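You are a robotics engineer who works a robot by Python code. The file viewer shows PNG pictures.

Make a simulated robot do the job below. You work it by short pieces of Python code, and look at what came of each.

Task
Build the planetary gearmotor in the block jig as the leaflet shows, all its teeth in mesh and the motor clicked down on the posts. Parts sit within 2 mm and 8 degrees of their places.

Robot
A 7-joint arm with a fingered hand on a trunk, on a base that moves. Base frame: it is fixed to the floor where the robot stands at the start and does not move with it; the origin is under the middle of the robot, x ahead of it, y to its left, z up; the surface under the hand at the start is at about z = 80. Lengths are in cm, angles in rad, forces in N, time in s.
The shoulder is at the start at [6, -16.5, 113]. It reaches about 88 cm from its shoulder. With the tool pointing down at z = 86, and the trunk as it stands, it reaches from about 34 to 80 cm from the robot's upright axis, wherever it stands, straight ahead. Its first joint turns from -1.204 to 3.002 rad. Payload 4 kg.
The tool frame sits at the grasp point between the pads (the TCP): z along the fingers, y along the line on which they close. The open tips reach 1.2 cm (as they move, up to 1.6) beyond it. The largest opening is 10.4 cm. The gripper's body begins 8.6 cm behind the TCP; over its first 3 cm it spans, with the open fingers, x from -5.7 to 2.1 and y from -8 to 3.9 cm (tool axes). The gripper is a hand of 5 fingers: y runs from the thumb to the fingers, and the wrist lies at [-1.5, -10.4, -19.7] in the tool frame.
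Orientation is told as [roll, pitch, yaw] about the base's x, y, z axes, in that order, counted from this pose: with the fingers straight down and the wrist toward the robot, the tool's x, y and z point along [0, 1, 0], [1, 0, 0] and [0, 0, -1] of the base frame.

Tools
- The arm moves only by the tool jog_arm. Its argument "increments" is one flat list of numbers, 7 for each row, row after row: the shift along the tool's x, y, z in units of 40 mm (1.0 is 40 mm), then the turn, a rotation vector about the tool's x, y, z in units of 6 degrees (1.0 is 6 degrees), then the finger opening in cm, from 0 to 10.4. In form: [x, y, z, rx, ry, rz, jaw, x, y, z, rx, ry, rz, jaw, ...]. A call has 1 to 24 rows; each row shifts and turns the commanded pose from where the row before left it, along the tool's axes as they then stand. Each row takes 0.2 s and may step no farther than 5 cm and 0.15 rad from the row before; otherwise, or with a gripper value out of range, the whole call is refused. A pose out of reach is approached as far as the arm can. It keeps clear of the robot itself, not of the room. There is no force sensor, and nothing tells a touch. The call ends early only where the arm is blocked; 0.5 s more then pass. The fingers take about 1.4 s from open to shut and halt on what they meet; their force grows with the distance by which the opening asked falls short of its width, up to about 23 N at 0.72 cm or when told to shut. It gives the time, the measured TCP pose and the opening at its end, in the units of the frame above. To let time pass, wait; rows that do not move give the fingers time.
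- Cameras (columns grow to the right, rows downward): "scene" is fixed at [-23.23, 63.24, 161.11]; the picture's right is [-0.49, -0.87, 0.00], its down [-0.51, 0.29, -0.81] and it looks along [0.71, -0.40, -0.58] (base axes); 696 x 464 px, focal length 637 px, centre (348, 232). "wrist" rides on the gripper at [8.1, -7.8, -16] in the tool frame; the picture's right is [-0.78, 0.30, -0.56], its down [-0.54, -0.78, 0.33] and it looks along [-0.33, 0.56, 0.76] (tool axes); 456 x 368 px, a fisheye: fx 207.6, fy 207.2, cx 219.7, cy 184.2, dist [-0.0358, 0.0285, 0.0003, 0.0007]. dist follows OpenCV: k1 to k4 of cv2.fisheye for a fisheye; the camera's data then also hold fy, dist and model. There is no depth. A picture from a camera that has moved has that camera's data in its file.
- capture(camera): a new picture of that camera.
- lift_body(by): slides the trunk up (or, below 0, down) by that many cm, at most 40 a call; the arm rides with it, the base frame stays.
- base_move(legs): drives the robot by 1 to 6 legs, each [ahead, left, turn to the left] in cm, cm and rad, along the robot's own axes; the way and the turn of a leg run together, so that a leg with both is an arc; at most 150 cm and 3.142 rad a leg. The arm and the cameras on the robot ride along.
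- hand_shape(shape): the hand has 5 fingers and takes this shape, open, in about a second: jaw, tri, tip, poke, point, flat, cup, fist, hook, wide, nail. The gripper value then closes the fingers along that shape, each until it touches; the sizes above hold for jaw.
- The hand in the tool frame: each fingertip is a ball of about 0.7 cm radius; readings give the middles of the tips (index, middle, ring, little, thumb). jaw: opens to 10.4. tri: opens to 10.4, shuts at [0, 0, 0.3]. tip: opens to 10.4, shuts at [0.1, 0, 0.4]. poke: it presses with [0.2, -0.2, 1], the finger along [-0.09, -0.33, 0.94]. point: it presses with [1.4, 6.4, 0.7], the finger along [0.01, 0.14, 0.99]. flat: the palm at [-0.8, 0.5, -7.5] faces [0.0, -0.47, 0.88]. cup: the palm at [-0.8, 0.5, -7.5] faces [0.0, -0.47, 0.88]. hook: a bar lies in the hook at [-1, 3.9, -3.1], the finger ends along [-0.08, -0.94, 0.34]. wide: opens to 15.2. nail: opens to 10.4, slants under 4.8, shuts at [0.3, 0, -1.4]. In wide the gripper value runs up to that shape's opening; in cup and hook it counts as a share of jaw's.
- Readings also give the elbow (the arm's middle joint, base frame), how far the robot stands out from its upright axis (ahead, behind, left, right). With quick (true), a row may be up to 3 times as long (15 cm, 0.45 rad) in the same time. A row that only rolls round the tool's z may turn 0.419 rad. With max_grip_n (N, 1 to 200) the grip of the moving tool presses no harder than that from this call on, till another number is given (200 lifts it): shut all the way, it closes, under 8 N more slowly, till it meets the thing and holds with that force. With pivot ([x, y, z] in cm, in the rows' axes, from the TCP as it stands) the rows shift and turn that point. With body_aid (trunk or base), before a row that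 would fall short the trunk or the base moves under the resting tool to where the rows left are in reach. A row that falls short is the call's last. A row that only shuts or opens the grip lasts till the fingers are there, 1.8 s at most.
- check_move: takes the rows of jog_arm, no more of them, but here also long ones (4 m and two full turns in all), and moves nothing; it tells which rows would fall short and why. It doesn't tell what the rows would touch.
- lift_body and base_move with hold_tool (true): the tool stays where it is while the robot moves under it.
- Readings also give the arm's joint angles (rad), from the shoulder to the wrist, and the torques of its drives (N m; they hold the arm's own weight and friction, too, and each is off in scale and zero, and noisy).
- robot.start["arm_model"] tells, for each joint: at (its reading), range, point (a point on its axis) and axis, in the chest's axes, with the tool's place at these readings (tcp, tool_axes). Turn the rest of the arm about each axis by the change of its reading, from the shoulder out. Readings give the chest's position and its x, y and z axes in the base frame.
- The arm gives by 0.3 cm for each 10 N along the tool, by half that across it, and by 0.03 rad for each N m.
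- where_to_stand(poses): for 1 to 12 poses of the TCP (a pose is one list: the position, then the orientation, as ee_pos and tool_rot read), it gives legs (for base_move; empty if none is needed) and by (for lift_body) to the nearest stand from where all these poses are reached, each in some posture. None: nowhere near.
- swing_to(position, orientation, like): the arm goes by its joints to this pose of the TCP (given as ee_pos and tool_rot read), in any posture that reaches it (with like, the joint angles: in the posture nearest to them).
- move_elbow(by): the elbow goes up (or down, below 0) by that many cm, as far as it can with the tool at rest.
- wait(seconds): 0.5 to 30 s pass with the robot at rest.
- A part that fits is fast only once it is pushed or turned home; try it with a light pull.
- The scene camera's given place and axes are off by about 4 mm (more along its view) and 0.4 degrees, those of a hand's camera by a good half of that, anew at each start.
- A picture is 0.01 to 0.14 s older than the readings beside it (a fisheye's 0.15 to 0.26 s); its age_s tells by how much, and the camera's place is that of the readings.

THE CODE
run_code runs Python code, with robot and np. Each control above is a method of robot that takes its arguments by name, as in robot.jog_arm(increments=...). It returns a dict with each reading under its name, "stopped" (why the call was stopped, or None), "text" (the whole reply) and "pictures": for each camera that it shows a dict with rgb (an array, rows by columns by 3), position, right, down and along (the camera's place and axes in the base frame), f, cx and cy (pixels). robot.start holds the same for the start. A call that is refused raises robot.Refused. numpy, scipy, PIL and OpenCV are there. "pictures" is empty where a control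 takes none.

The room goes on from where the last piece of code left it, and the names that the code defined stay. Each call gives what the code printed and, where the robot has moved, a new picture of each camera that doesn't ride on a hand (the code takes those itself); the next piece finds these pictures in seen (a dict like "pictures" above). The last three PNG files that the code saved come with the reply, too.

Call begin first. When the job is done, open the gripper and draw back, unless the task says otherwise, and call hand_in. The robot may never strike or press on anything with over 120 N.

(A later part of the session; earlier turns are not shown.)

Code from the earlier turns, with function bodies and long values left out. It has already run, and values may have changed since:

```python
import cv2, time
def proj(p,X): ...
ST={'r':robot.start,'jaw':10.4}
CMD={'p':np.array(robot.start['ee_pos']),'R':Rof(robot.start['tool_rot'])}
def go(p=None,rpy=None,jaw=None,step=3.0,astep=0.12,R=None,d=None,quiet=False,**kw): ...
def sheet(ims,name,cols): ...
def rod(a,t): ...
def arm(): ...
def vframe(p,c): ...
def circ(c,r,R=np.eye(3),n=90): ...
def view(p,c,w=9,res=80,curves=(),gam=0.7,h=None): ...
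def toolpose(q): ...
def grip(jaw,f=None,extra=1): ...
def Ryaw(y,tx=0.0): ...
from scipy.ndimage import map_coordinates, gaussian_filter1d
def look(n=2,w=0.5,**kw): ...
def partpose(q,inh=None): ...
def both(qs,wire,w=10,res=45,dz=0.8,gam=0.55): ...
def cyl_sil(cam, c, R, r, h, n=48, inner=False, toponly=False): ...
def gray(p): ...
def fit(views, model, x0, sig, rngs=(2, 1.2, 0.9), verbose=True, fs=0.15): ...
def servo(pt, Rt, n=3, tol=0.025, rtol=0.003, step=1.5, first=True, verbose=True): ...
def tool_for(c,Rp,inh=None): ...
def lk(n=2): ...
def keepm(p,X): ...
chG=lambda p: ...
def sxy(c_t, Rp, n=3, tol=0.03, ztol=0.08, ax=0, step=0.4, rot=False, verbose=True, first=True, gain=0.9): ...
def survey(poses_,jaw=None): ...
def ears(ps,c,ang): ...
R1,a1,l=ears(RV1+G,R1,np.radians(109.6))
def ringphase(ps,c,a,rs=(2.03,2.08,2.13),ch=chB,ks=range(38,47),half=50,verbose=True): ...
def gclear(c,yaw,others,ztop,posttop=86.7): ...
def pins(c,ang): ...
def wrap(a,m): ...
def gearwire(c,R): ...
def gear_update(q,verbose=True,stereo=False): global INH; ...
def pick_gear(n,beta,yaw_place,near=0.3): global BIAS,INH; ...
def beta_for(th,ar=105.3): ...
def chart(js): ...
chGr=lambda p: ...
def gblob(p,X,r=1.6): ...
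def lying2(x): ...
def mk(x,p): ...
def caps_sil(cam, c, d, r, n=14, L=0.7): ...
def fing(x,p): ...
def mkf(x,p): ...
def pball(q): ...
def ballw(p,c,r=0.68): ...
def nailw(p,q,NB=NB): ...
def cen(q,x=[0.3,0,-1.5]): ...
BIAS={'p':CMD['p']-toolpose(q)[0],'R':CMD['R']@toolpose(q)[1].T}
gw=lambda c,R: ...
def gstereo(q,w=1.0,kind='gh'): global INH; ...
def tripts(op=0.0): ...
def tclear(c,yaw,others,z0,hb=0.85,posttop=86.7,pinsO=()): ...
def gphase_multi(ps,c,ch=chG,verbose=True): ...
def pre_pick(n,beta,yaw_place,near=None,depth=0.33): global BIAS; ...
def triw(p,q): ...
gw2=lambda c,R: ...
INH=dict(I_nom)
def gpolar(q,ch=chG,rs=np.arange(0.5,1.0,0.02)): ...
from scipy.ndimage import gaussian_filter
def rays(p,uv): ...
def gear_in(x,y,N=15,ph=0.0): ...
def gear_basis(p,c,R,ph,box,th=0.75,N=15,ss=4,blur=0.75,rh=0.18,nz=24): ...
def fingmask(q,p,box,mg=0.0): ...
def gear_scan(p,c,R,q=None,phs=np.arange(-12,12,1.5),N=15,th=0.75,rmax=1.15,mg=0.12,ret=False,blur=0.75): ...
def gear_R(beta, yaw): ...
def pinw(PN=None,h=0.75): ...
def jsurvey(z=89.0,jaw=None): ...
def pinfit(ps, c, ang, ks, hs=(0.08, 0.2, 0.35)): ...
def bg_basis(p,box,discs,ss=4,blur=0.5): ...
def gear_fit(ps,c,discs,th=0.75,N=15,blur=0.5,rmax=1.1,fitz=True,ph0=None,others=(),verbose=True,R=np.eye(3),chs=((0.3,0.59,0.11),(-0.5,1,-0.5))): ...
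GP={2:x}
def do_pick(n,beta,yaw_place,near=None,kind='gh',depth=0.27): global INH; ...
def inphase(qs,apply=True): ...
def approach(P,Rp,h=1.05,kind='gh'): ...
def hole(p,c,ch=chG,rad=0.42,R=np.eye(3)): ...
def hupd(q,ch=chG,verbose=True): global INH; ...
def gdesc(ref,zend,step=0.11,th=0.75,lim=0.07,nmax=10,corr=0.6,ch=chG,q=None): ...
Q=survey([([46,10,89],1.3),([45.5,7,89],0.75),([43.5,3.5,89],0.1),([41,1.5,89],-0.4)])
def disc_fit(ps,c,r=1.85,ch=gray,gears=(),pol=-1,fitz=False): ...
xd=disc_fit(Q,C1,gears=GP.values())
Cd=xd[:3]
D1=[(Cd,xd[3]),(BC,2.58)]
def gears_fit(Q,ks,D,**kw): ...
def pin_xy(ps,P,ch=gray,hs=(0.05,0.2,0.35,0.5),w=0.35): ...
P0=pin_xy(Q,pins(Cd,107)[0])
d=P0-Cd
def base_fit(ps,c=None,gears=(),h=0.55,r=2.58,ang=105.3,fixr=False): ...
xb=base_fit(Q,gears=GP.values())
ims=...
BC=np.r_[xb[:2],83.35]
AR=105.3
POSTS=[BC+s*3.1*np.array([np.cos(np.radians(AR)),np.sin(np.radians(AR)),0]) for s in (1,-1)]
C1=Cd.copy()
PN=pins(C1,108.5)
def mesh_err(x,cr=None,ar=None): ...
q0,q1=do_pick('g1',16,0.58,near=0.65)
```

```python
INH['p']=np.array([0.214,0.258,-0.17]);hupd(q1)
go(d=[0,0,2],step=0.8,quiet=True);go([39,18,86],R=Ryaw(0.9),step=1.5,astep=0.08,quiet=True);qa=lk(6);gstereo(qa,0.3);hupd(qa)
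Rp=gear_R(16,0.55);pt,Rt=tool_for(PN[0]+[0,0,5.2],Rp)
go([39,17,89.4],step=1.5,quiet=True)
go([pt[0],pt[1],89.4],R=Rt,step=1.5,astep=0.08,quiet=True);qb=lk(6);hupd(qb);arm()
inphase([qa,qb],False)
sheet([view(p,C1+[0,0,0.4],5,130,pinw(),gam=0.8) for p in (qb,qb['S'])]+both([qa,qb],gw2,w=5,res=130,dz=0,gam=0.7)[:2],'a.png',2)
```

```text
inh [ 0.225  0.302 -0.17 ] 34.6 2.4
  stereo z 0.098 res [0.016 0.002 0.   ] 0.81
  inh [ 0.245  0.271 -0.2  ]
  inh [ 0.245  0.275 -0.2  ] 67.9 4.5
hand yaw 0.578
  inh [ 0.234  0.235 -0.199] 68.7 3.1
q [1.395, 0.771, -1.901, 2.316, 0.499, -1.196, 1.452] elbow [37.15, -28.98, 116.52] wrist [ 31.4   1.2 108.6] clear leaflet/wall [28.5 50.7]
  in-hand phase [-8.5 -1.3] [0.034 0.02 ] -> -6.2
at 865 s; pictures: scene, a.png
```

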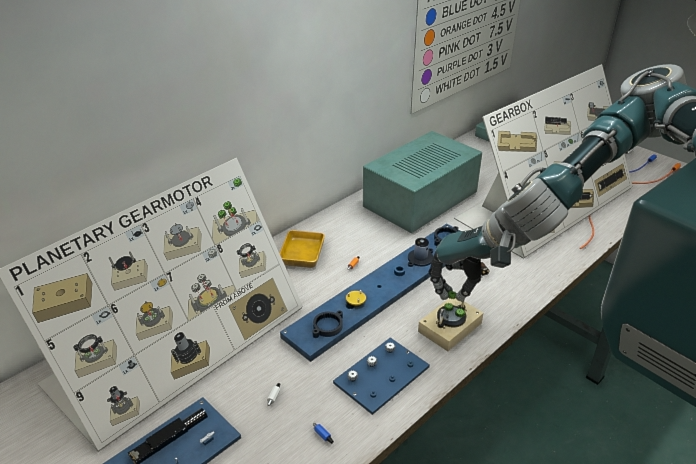

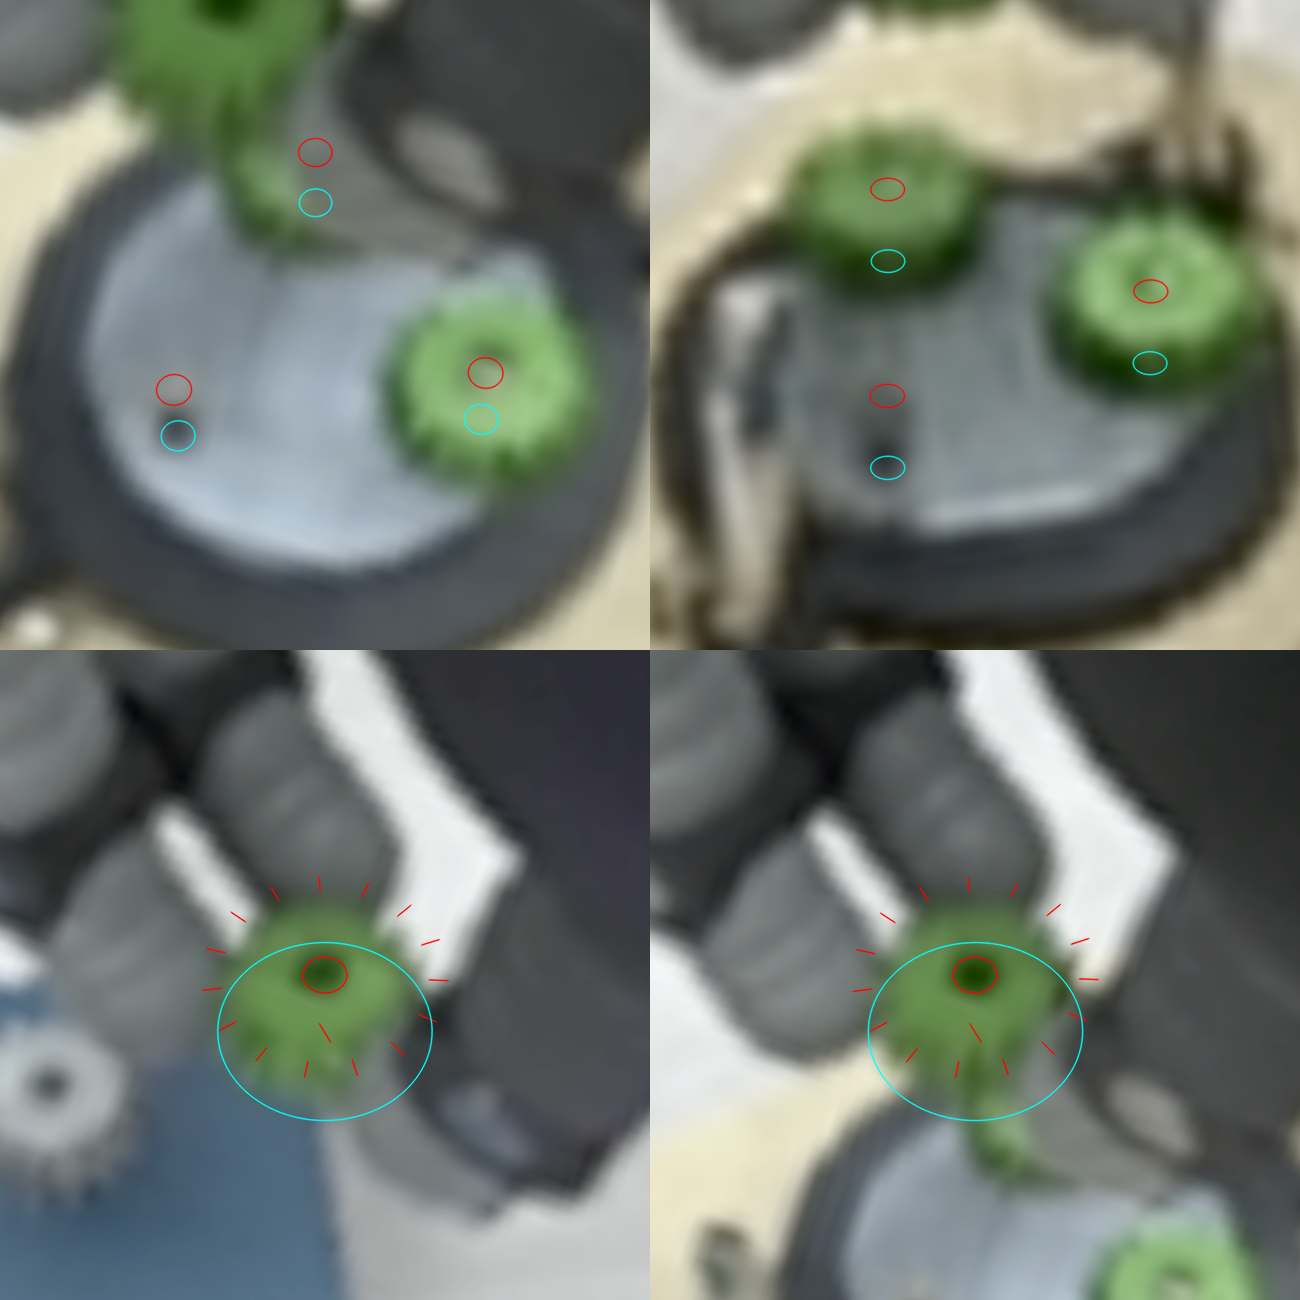

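```python
go([41,0,89.4],step=1.5,quiet=True);qc=lk(8);hupd(qc)
go([42,-3,87],R=Ryaw(0.9),step=1.5,astep=0.08,quiet=True);qd=lk(8);gstereo(qd,0.0);hupd(qd)
def sector_scan(q,phs=np.arange(-12,12,2.0),blur=0.5,show=False):
    c,R=partpose(q);c=hole(q,c)[0];t,Rt=toolpose(q)
    uv=proj(q,c);h=14;box=(int(uv[0])-h,int(uv[1])-h,int(uv[0])+h+1,int(uv[1])+h+1);U_,V_=np.meshgrid(np.arange(box[0],box[2]),np.arange(box[1],box[3]))
    y=q['rgb'][box[1]:box[3],box[0]:box[2]].astype(float)@[0.3,0.3,0.4]
    d=rays(q,np.stack([U_,V_],-1));s=(c[2]-q['position'][2])/d[...,2];X=(q['position']+s[...,None]*d-c)@Rt;r=np.hypot(X[...,0],X[...,1]);a=np.degrees(np.arctan2(X[...,1],X[...,0]))%360
    keep=(r>0.45)&(r<1.05)&(a>SEC[0])&(a<SEC[1]);E=[];M=[]
    for ph in phs:
        B=gear_basis(q,c,R,np.radians(ph),box,0.75,15,blur=blur);gy,gx=np.gradient(B[6]);A=np.stack([B[0]+B[1],B[2],B[6],gx,gy],-1)
        k=np.linalg.lstsq(A[keep],y[keep],rcond=None)[0];E.append(np.sqrt(np.mean((y[keep]-A[keep]@k)**2)));M.append(np.where(keep,A@k,0))
    E=np.array(E);F=-(E**2*np.exp(15j*np.radians(phs))).mean()*2
    print('  sector',round(np.degrees(np.angle(F))/15,1),E.round(1),keep.sum())
    return np.hstack([y,np.where(keep,y,0),M[E.argmin()]])
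SEC=(172,222)
ims=[sector_scan(q) for q in (qa,qb,qc,qd)];inphase([qa,qb,qc,qd],False)
sheet([np.dstack([cv2.resize(a.clip(0,255).astype(np.uint8),(900,300),interpolation=cv2.INTER_NEAREST)]*3) for a in ims],'a.png',2)
```

```text
inh [ 0.244  0.247 -0.2  ] 65.3 3.0
  stereo z -0.026 res [-0.015 -0.002  0.   ] 0.82
  inh [ 0.239  0.239 -0.2  ]
  inh [ 0.272  0.251 -0.2  ] 51.2 2.7
  sector 7.3 [21.3 22.8 24.2 25.8 25.7 24.9 23.6 21.9 19.8 18.8 19.2 20. ] 34
  sector 0.1 [23.8 23.8 23.7 22.5 20.3 19.6 19.9 21.  20.8 21.9 22.8 23.7] 34
  sector -1.0 [22.1 22.5 22.8 21.2 20.5 20.7 21.6 22.  21.7 21.8 21.6 21.4] 34
  sector 5.0 [27.5 27.8 27.4 26.7 26.7 26.8 27.9 27.2 26.8 26.  26.2 27.1] 35
  in-hand phase [-5.6  4.7 -4.8 -4.3] [0.021 0.026 0.153 0.126] -> -4.4
at 869 s; pictures: scene, a.png
```

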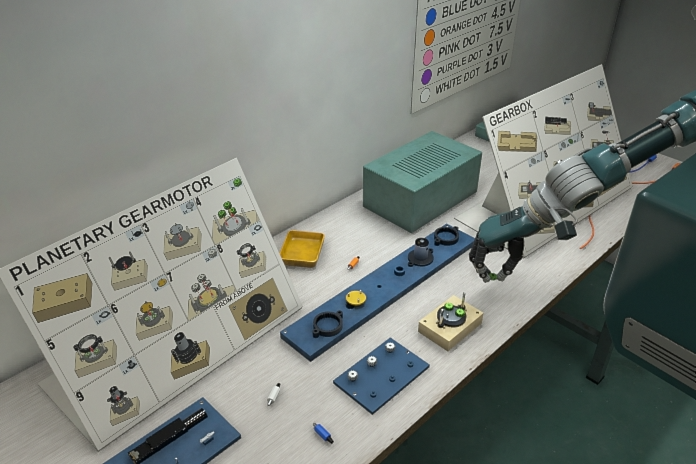

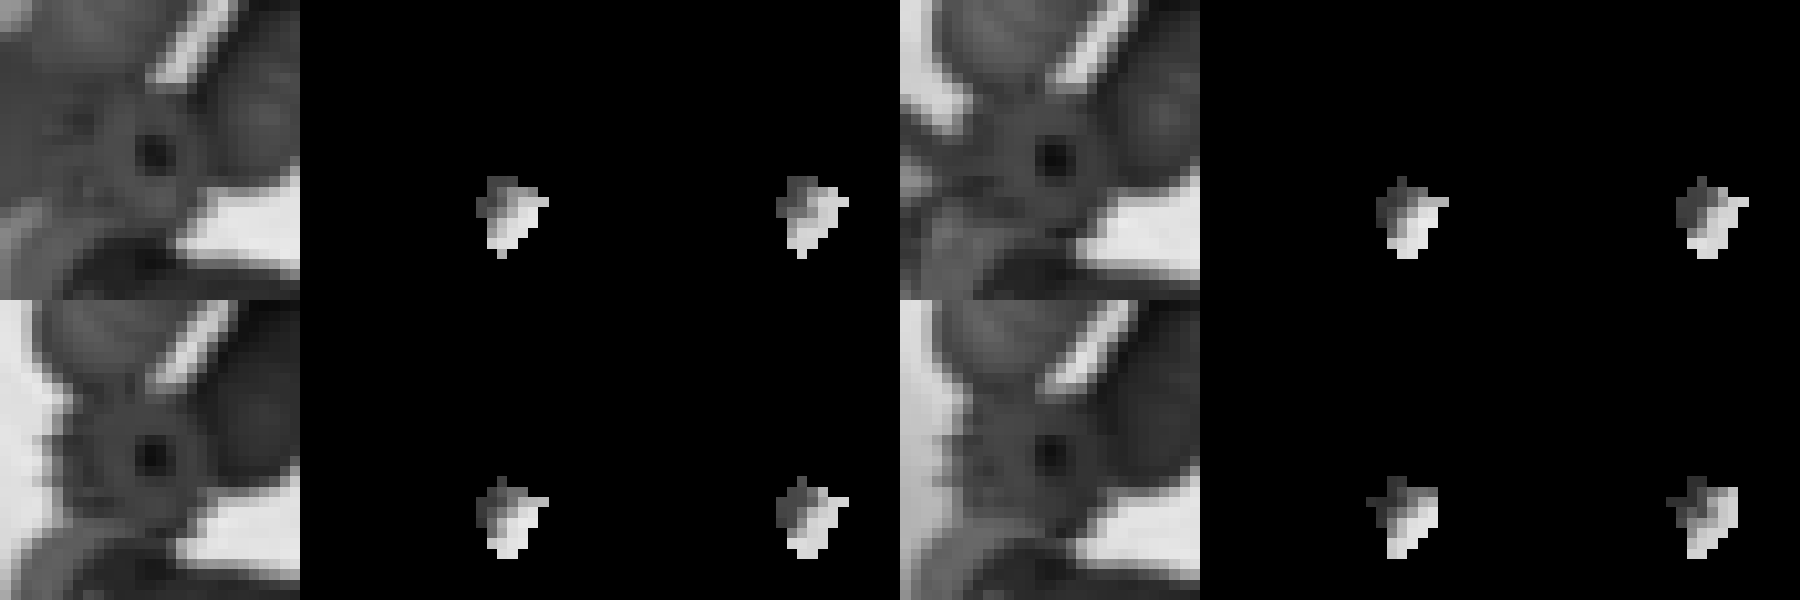

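```python
INH['R']=INH['R']@rod([0,0,1],np.radians(-4.5));INH['p']=np.array([0.245,0.245,-0.185])
Rp=gear_R(11,0.55);pt,Rt=tool_for(PN[0]+[0,0,5.2],Rp)
go([42,-2,89.4],R=Rt,step=1.5,astep=0.08,quiet=True);go([pt[0],pt[1],89.4],step=1.5,quiet=True)
def approach(P,Rp,h=1.05,ch=chG,h0=4.1):
    q=sxy(P+[0,0,h0],Rp,n=2,tol=0.06,ax=0.75,rot=True);hupd(q,ch)
    for hh in (2.6,1.5):
        c,R=partpose(q);e=P+[0,0,hh]-(c-0.75*R[:,2]);go(d=e*[0.8,0.8,1],step=0.6,quiet=True);q=look(2);hupd(q,ch);c,R=partpose(q);print('  tip',(c-0.75*R[:,2]-P).round(3),ST['r']['joint torques'])
    q=sxy(P+[0,0,h],Rp,n=2,tol=0.04,ax=0.75)
    q=lk(4);hupd(q,ch);c,R=partpose(q);print('tip',(c-0.75*R[:,2]-P).round(3),'tilt',R[:2,2].round(3),'phase',round(np.degrees(np.arctan2(R[1,0],R[0,0]))%24,1),ST['r']['width'],ST['r']['joint torques'])
    return q
q=approach(PN[0],Rp)
sheet([view(p,PN[0]+[0,0,1.2],8,100,pinw()+gw(*partpose(q))+[circ(BC,2.58)],gam=0.7) for p in (q,q['S'])],'a.png',2)
```

```text
hand yaw 0.57
  err [-0.438  0.549 -0.408] [0.002 0.004 0.002]
  err [ 0.055  0.008 -0.112] [-0.003 -0.005  0.001]
  err [ 0.136 -0.016 -0.096] [-0.002 -0.004  0.002]
  inh [ 0.294  0.223 -0.185] 57.5 2.2
  inh [ 0.289  0.232 -0.185] 64.6 2.7
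  tip [0.061 0.023 2.612] [11.1, 1.95, 4.78, 2.88, -0.76, 0.01, 0.14]
  inh [ 0.283  0.225 -0.185] 54.4 2.7
  tip [-0.003  0.021  1.426] [10.46, 2.28, 4.49, 2.88, -0.75, 0.01, 0.14]
  err [ 0.005 -0.016 -0.393] [-0.002 -0.005  0.002]
  err [-0.031  0.012 -0.032] [-0.003 -0.004  0.001]
  inh [ 0.261  0.271 -0.185] 49.8 2.7
tip [ 0.083 -0.004  1.07 ] tilt [ 0.004 -0.004] phase 10.9 1.0 [10.8, 1.61, 4.77, 2.81, -0.75, 0.01, 0.1]
at 881 s; pictures: scene, a.png
```

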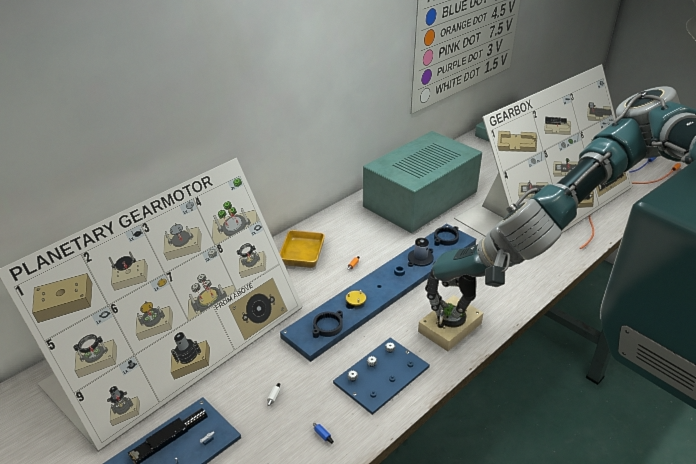

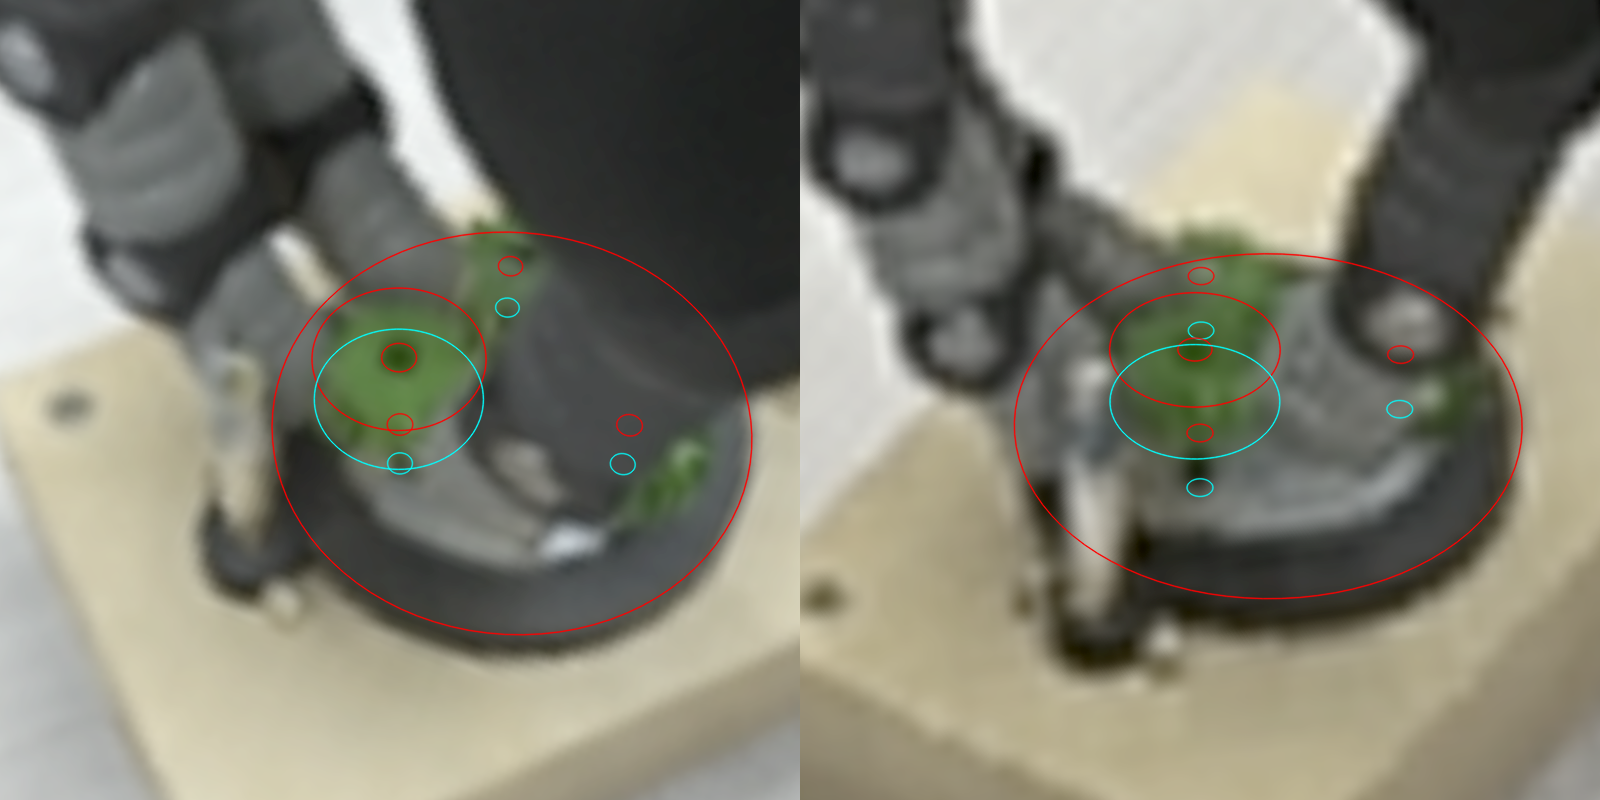

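```python
L=gdesc(PN[0],0.52,nmax=12)
q=lk(3)
sheet([view(p,PN[0]+[0,0,1.0],7,110,pinw()+gw(*partpose(q))+[circ(BC,2.58)],gam=0.6) for p in (q,q['S'])],'a.png',2)
```

```text
tip [ 0.081 -0.003  1.072] slip [0.003 0.001] 50 cmdz 0.56 [10.8, 1.61, 4.77, 2.81, -0.75, 0.01, 0.1]
tip [0.015 0.027 0.955] slip [-0.     0.001] 40 cmdz 0.57 [10.7, 1.71, 4.89, 2.66, -0.71, -0.01, 0.14]
tip [0.016 0.    0.809] slip [ 0.    -0.001] 37 cmdz 0.61 [10.7, 1.63, 4.81, 2.78, -0.75, 0.02, 0.09]
tip [0.004 0.003 0.674] slip [-0.001  0.001] 36 cmdz 0.63 [10.3, 1.02, 4.42, 3.04, -0.66, 0.09, 0.16]
tip [ 0.036 -0.024  0.511] slip [-0.003 -0.002] 50 cmdz 0.68 [10.16, 1.93, 4.76, 2.94, -0.68, -0.07, 0.1]
at 886 s; pictures: scene, a.png
```

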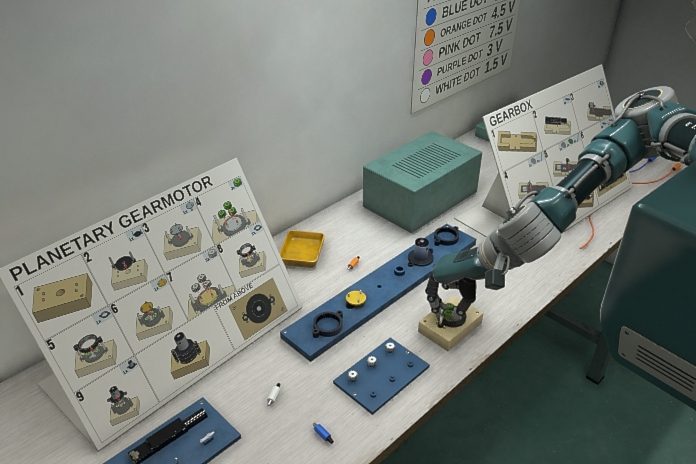

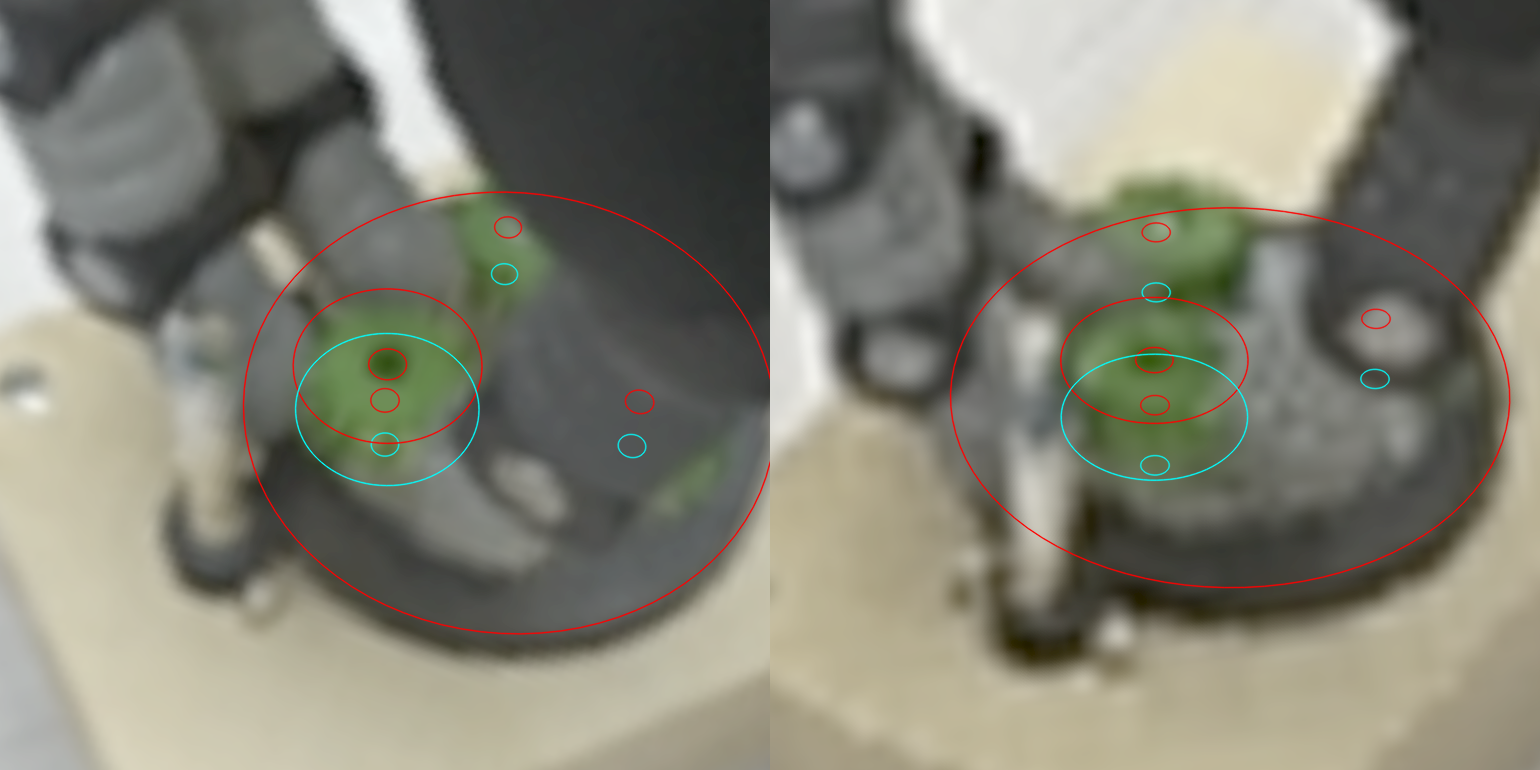

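```python
def turn_about(q,c,ang,d=(0,0,0),astep=0.04):
    t,R=toolpose(q);dR=rod([0,0,1],ang);go(d=dR@(t-c)+c-t+np.array(d),R=dR@CMD['R'],astep=astep,quiet=True)
c,R=partpose(q);turn_about(q,c,np.radians(4.5),d=(-0.02,0.015,0.0));q=look(2);hupd(q);c,R=partpose(q);print((c-0.75*R[:,2]-PN[0]).round(3),np.degrees(np.arctan2(R[1,0],R[0,0]))%24,ST['r']['joint torques'])
grip(1.9,None,2);q0=lk(2)
go(d=[0,0,1.2],step=0.4,quiet=True);go(d=[0,0,3.8],step=1.0,quiet=True)
def stage_survey(z=89):
    return survey([([45.5,7,z],0.75),([46,10,z],1.3),([43.5,3.5,z],0.1),([41,1.5,z],-0.4)])
Q=stage_survey()
GP[0]=np.r_[PN[0]+[0,0,0.77],16]
xb=base_fit(Q,gears=GP.values());BC=np.r_[xb[:2],83.35]
xd=disc_fit(Q,C1,gears=GP.values());C1=xd[:3];D1=[(C1,xd[3]),(BC,2.58)]
gears_fit(Q,(0,1,2),D1);print({k:mesh_err(x) for k,x in GP.items()})
def allgears(): return sum([gearwire(x[:3],rod([0,0,1],np.radians(x[3]))) for x in GP.values()],[])
sheet([view(p,C1+[0,0,0.4],5.5,110,[circ(C1,xd[3])]+allgears(),gam=0.8) for p in Q],'a.png',2)
```

```text
inh [ 0.264  0.27  -0.185] 47.6 2.6
[ 0.056 -0.038  0.592] 15.438301398354692 [10.42, 1.88, 4.86, 3.08, -0.72, 0.11, 0.15]
w 1.81 [[0.95, 1.51, 0.4], [-0.87, 1.61, 0.39], [-2.41, -0.66, -5.69], [-3.72, -0.69, -6.29], [-0.06, -1.71, 0.32]] None
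fit n 183 med 0.082 x [40.17, 7.465, 83.333, 2.581, 0.685] sd [0.005, 0.004, 0.02, 0.004, 0.054]
fit n 79 med 0.085 x [40.2, 7.429, 83.58, 1.83] sd [0.005, 0.004, 0.002, 0.003]
  centre [39.732  8.711 84.383] phase 18.6 per view [18.8 19.2 18.5 17.5] [0.1  0.14 0.12 0.09] cost [0.65 0.71 0.62 0.74]
0 r 1.364 ang 110.1 z 0.803
  centre [39.309  6.377 84.345] phase 21.4 per view [20.3 22.4 21.5 21.5] [0.04 0.03 0.06 0.03] cost [0.97 0.92 0.87 0.91]
1 r 1.378 ang 109.8 z 0.766
  centre [41.55   7.18  84.371] phase 20.4 per view [20.8 19.7 20.4 20.8] [0.12 0.11 0.1  0.1 ] cost [0.69 0.7  0.67 0.85]
2 r 1.373 ang 109.6 z 0.792
{2: (np.float64(0.061), np.float64(1.409)), 1: (np.float64(0.151), np.float64(1.387)), 0: (np.float64(0.06), np.float64(1.321))}
at 900 s; pictures: scene, a.png
```

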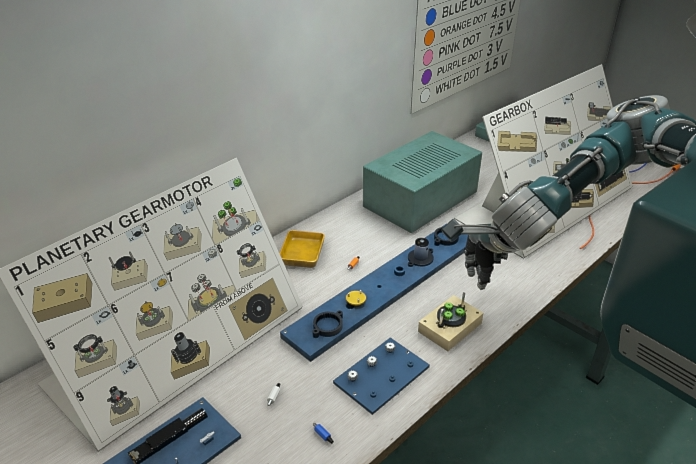

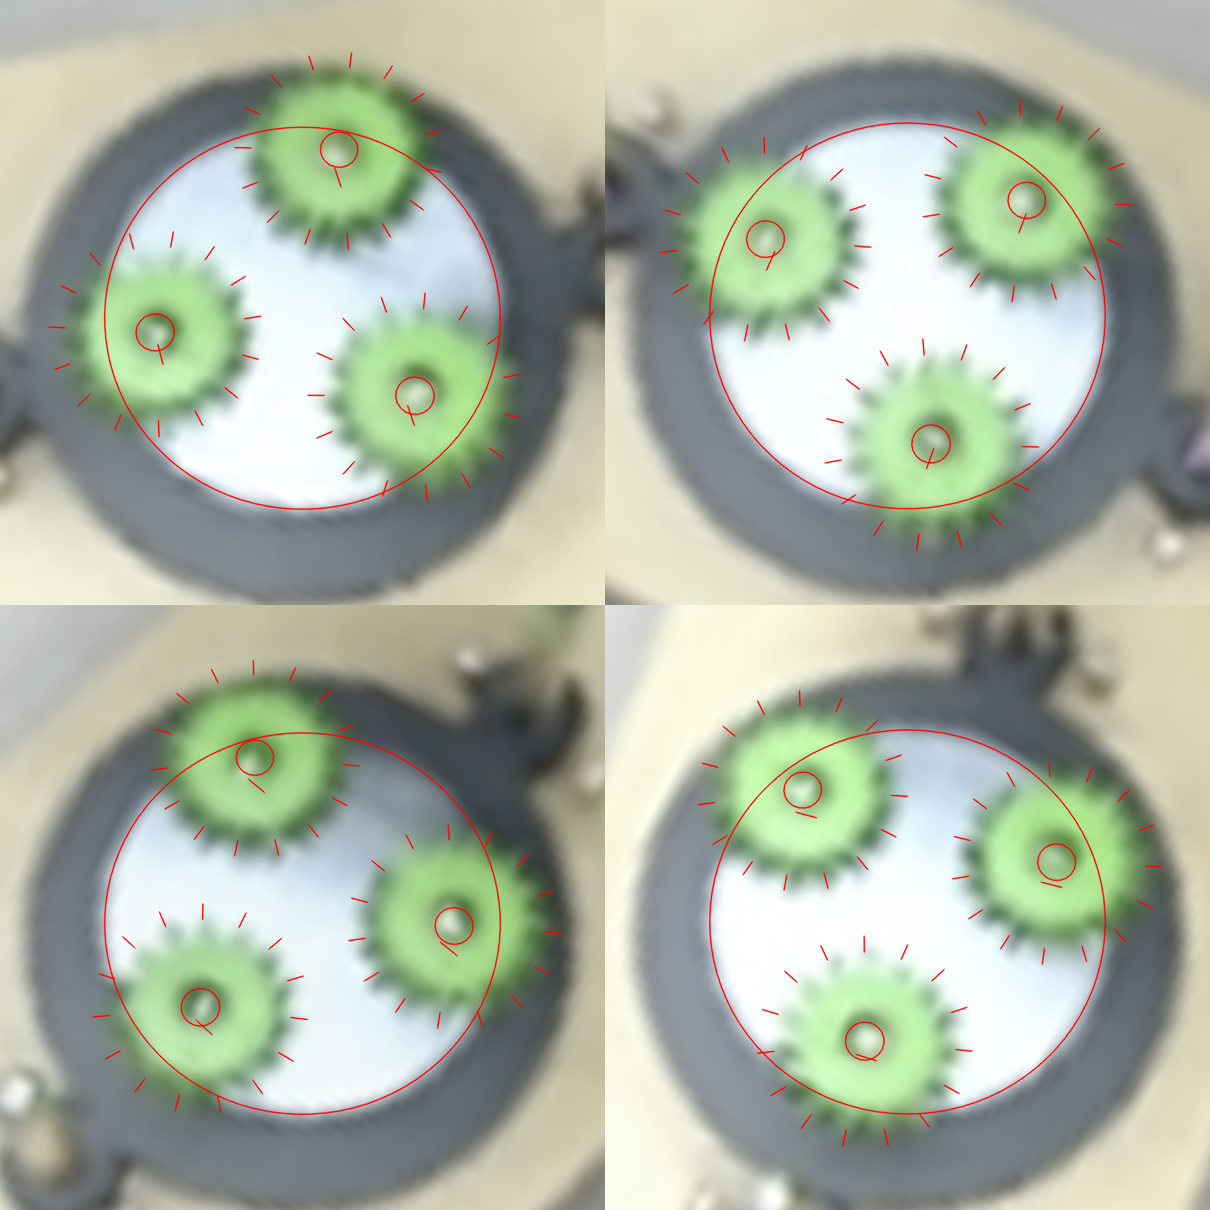

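```python
for i in range(2): gears_fit(Q,(1,),D1)
print({k:mesh_err(x) for k,x in GP.items()},{k:mesh_err(x,C1) for k,x in GP.items()})
POSTS=[BC+s*3.1*np.array([np.cos(np.radians(AR)),np.sin(np.radians(AR)),0]) for s in (1,-1)]
QJ=Q
go([44,12,90],R=Ryaw(0.3),quiet=True)
QR=survey([([52,22,88],0.3),([54.5,25,88],0.85),([50,21,88],-0.3)]);arm()
sheet([view(p,R1,9,65,[circ(R1,2.575)],gam=0.55) for p in QR]+[view(QR[0]['S'],R1,9,65,gam=0.55)],'a.png',2)
ims=[]
for P in POSTS:
    ims+=[view(p,np.r_[P[:2],85.6],3.5,130,[],gam=0.8) for p in (QJ[0],QJ[1],QJ[2],QJ[3]['S'])]
sheet(ims,'b.png',4)
```

```text
centre [39.361  6.342 84.335] phase 22.7 per view [22.  23.4 22.6 23.1] [0.11 0.09 0.1  0.11] cost [0.81 0.75 0.71 0.73]
1 r 1.373 ang 112.3 z 0.755
  centre [39.37   6.337 84.33 ] phase 22.8 per view [22.  23.7 22.6 23.2] [0.11 0.09 0.1  0.12] cost [0.79 0.75 0.7  0.72]
1 r 1.372 ang 112.8 z 0.75
{2: (np.float64(0.061), np.float64(1.409)), 1: (np.float64(-0.074), np.float64(1.383)), 0: (np.float64(0.06), np.float64(1.321))} {2: (np.float64(0.089), np.float64(1.373)), 1: (np.float64(-0.118), np.float64(1.372)), 0: (np.float64(0.077), np.float64(1.364))}
q [1.278, 0.169, -1.655, 1.593, 0.681, -1.705, 1.958] elbow [40.43, -9.64, 112.01] wrist [ 39.6  22.3 107.3] clear leaflet/wall [23.6 37.6]
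at 908 s; pictures: scene, a.png, b.png
```

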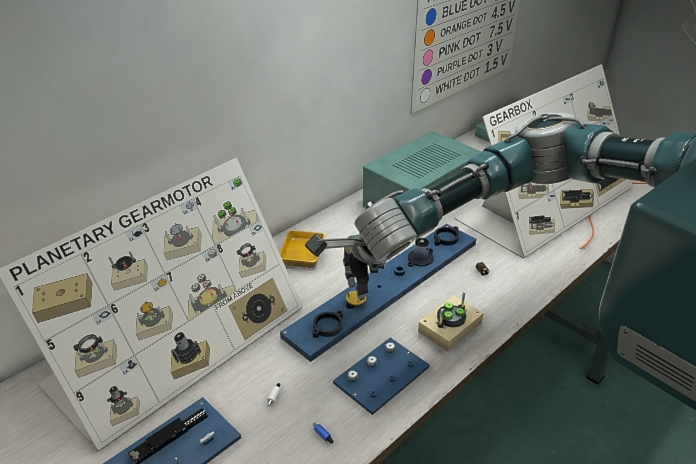

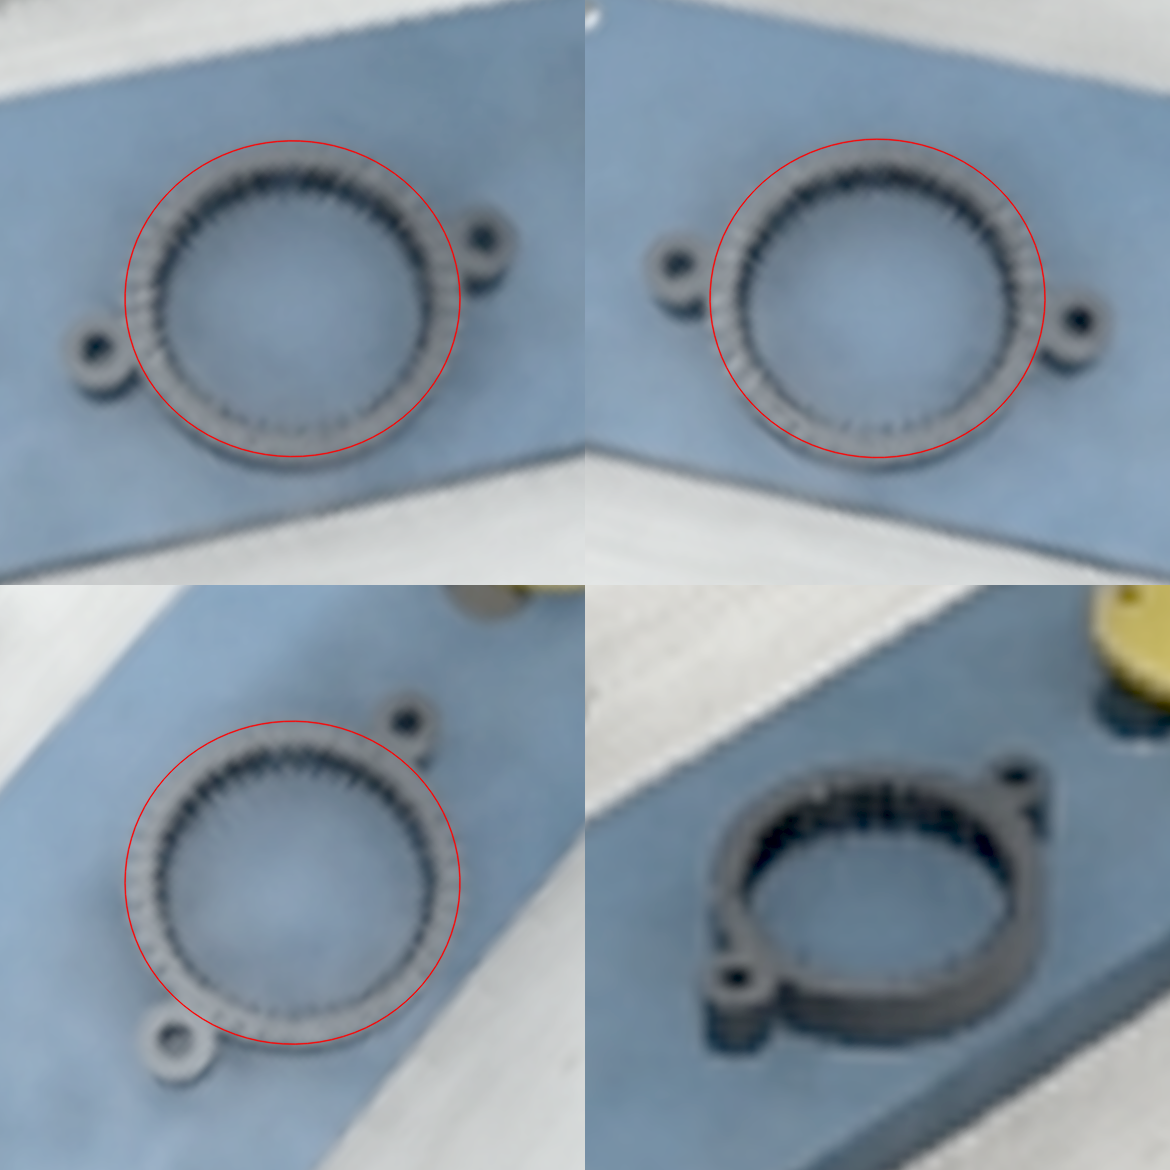

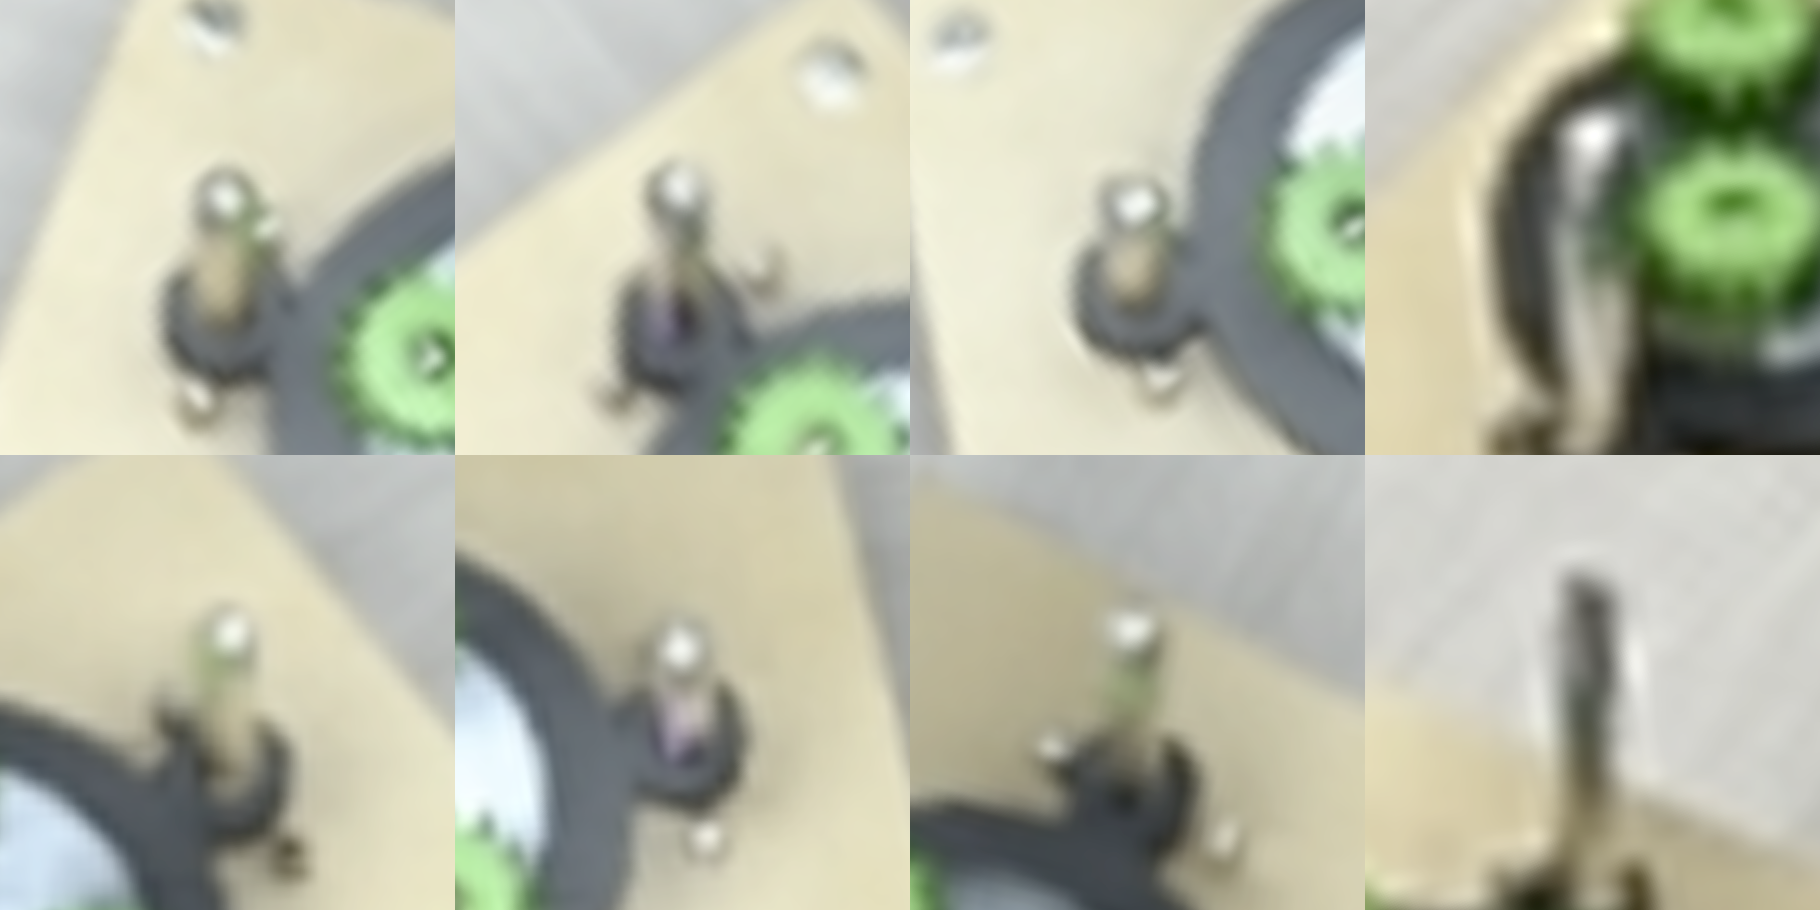

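```python
c,a,dd=ears(QR,R1,np.radians(109.5));print(c.round(3),np.degrees(a).round(2),dd);R1=np.r_[c[:2],82.92];a1=a
ringphase(QR,R1,a1);
RC_T=np.array([0.19,0.14,0.16])
def pre_ring(c,a,depth=0.24,jaw=6.6):
    global BIAS
    Rg=Ryaw(a-np.pi/2);tp=c-[0,0,depth]-Rg@RC_T
    go([tp[0],tp[1],max(CMD['p'][2],88)],R=Rg,jaw=jaw,quiet=True)
    go(tp+[0,0,3.2],quiet=True);q=look(2);BIAS={'p':CMD['p']-toolpose(q)[0],'R':CMD['R']@toolpose(q)[1].T};arm()
    q=servo(tp+[0,0,1.4],Rg,n=1,tol=0.07,rtol=0.004,verbose=False)
    q=servo(tp,Rg,n=4,tol=0.055,rtol=0.01,step=0.6);print(ST['r']['joint torques'],ST['r']['fingertips'])
    return tp,Rg
def ringw(c,R,h=1.2):
    return [circ(c,2.575,R),(circ(c-h*R[:,2],2.575,R),(0,255,255))]+[circ(c+s*3.1*R[:,0],0.25,R,30) for s in (1,-1)]+[circ(c+s*3.1*R[:,0],0.55,R,30) for s in (1,-1)]
tp,Rg=pre_ring(R1,a1)
q=lk(3)
sheet([view(p,R1,11,70,triw(p,q)+ringw(R1,rod([0,0,1],a1)),gam=0.6) for p in (q,q['S'])],'a.png',2);print(toolpose(q)[0]-tp)
```

```text
ear 3 [48.78  30.179 82.92 ] [48.745 30.159 83.064]
 ear 3 [50.845 24.318 82.92 ] [50.806 24.334 83.035]
[49.813 27.249 82.92 ] 109.41 6.214926399762392
{38: np.float64(0.74), 39: np.float64(0.83), 40: np.float64(0.36), 41: np.float64(0.81), 42: np.float64(2.05), 43: np.float64(2.92), 44: np.float64(2.92), 45: np.float64(2.0), 46: np.float64(0.72)}
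 tooth centre rel. ear [ 0.3 -0.6  1.2] [1.9 3.1 2.3] mean 0.16
q [1.299, 0.168, -1.738, 1.553, 0.641, -1.251, 1.491] elbow [40.5, -9.22, 112.73] wrist [ 40.5  21.9 105.4] clear leaflet/wall [23.7 36.4]
  err [-0.035 -0.115  0.043] [ 0.0034 -0.0071 -0.0005]
  err [-0.044  0.068 -0.015] [-0.0023  0.003  -0.0001]
  err [ 0.042 -0.006 -0.078] [-0.0008  0.0058 -0.0002]
  err [ 0.026 -0.01   0.039] [ 0.0014 -0.0089 -0.0006]
[14.94, -0.87, 5.78, 1.59, -0.77, -0.07, 0.11] [[0.9, 4.02, 0.39], [-0.83, 3.92, 0.41], [-2.44, -0.75, -5.61], [-3.61, -0.76, -6.21], [-0.09, -4.07, 0.24]]
[-0.02750778  0.00404645 -0.03702765]
at 919 s; pictures: scene, a.png
```

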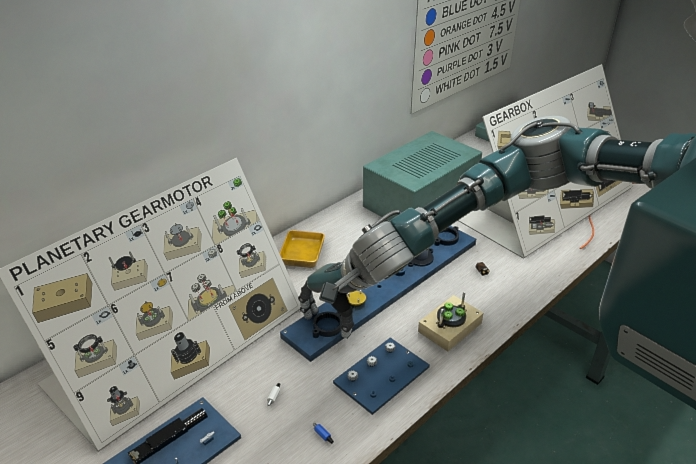

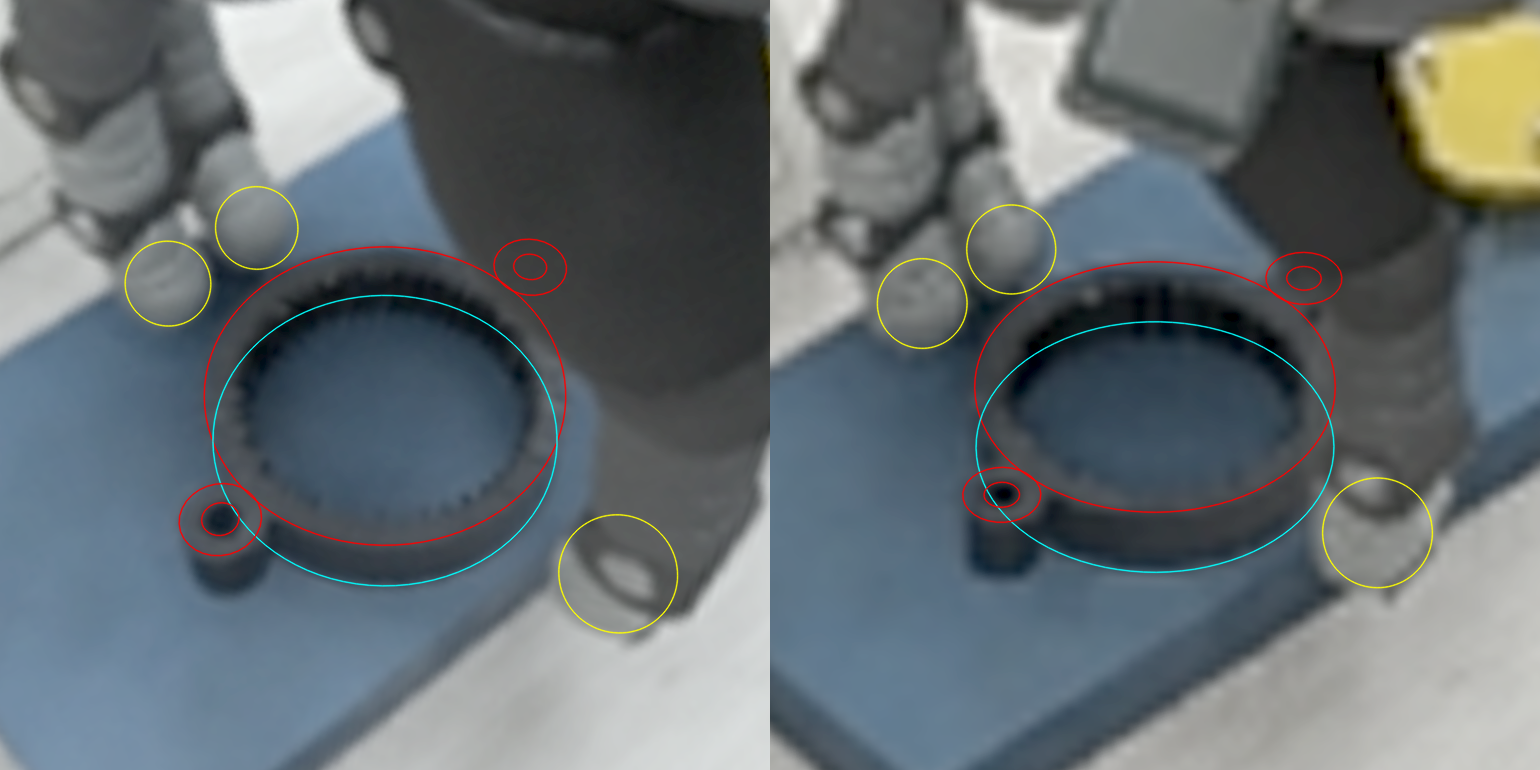

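```python
go(d=[0,0,0.18],quiet=True);grip(5.6,7,2)
q=servo(tp+[0,0,0.02],Rg,n=3,tol=0.055,rtol=0.01,step=0.6);print(ST['r']['joint torques'])
grip(0,7,3);q0=lk(3);t,R=toolpose(q0);INH={'p':R.T@(R1-t),'R':R.T@rod([0,0,1],a1)};print(INH['p'],ST['r']['joint torques'])
go(d=[0,0,0.8],step=0.3,quiet=True);q1=lk(3);print(ST['r']['width'],ST['r']['fingertips'])
sheet(both([q0,q1],ringw,w=9,res=80,dz=-0.3,gam=0.55),'a.png',2)
```

```text
w 5.57 [[0.81, 3.45, 0.37], [-0.81, 3.53, 0.38], [-2.5, -0.62, -5.42], [-3.64, -0.7, -6.1], [0.04, -3.51, 0.21]] None
  err [-0.044 -0.026  0.043] [-0.0023  0.0025 -0.0004]
[14.6, -0.42, 5.84, 1.69, -0.75, -0.08, 0.11]
w 4.55 [[0.9, 2.98, 0.42], [-0.82, 3.05, 0.36], [-2.45, -0.48, -6.27], [-3.56, -0.69, -6.78], [0.01, -3.22, 0.29]] None
[ 0.18806472  0.09482384 -0.10293471] [14.67, -1.04, 5.64, 1.73, -0.79, -0.07, 0.12]
4.56 [[0.9, 2.98, 0.42], [-0.82, 3.05, 0.36], [-2.48, -0.56, -6.61], [-3.7, -0.48, -7.14], [0.01, -3.22, 0.29]]
at 925 s; pictures: scene, a.png
```

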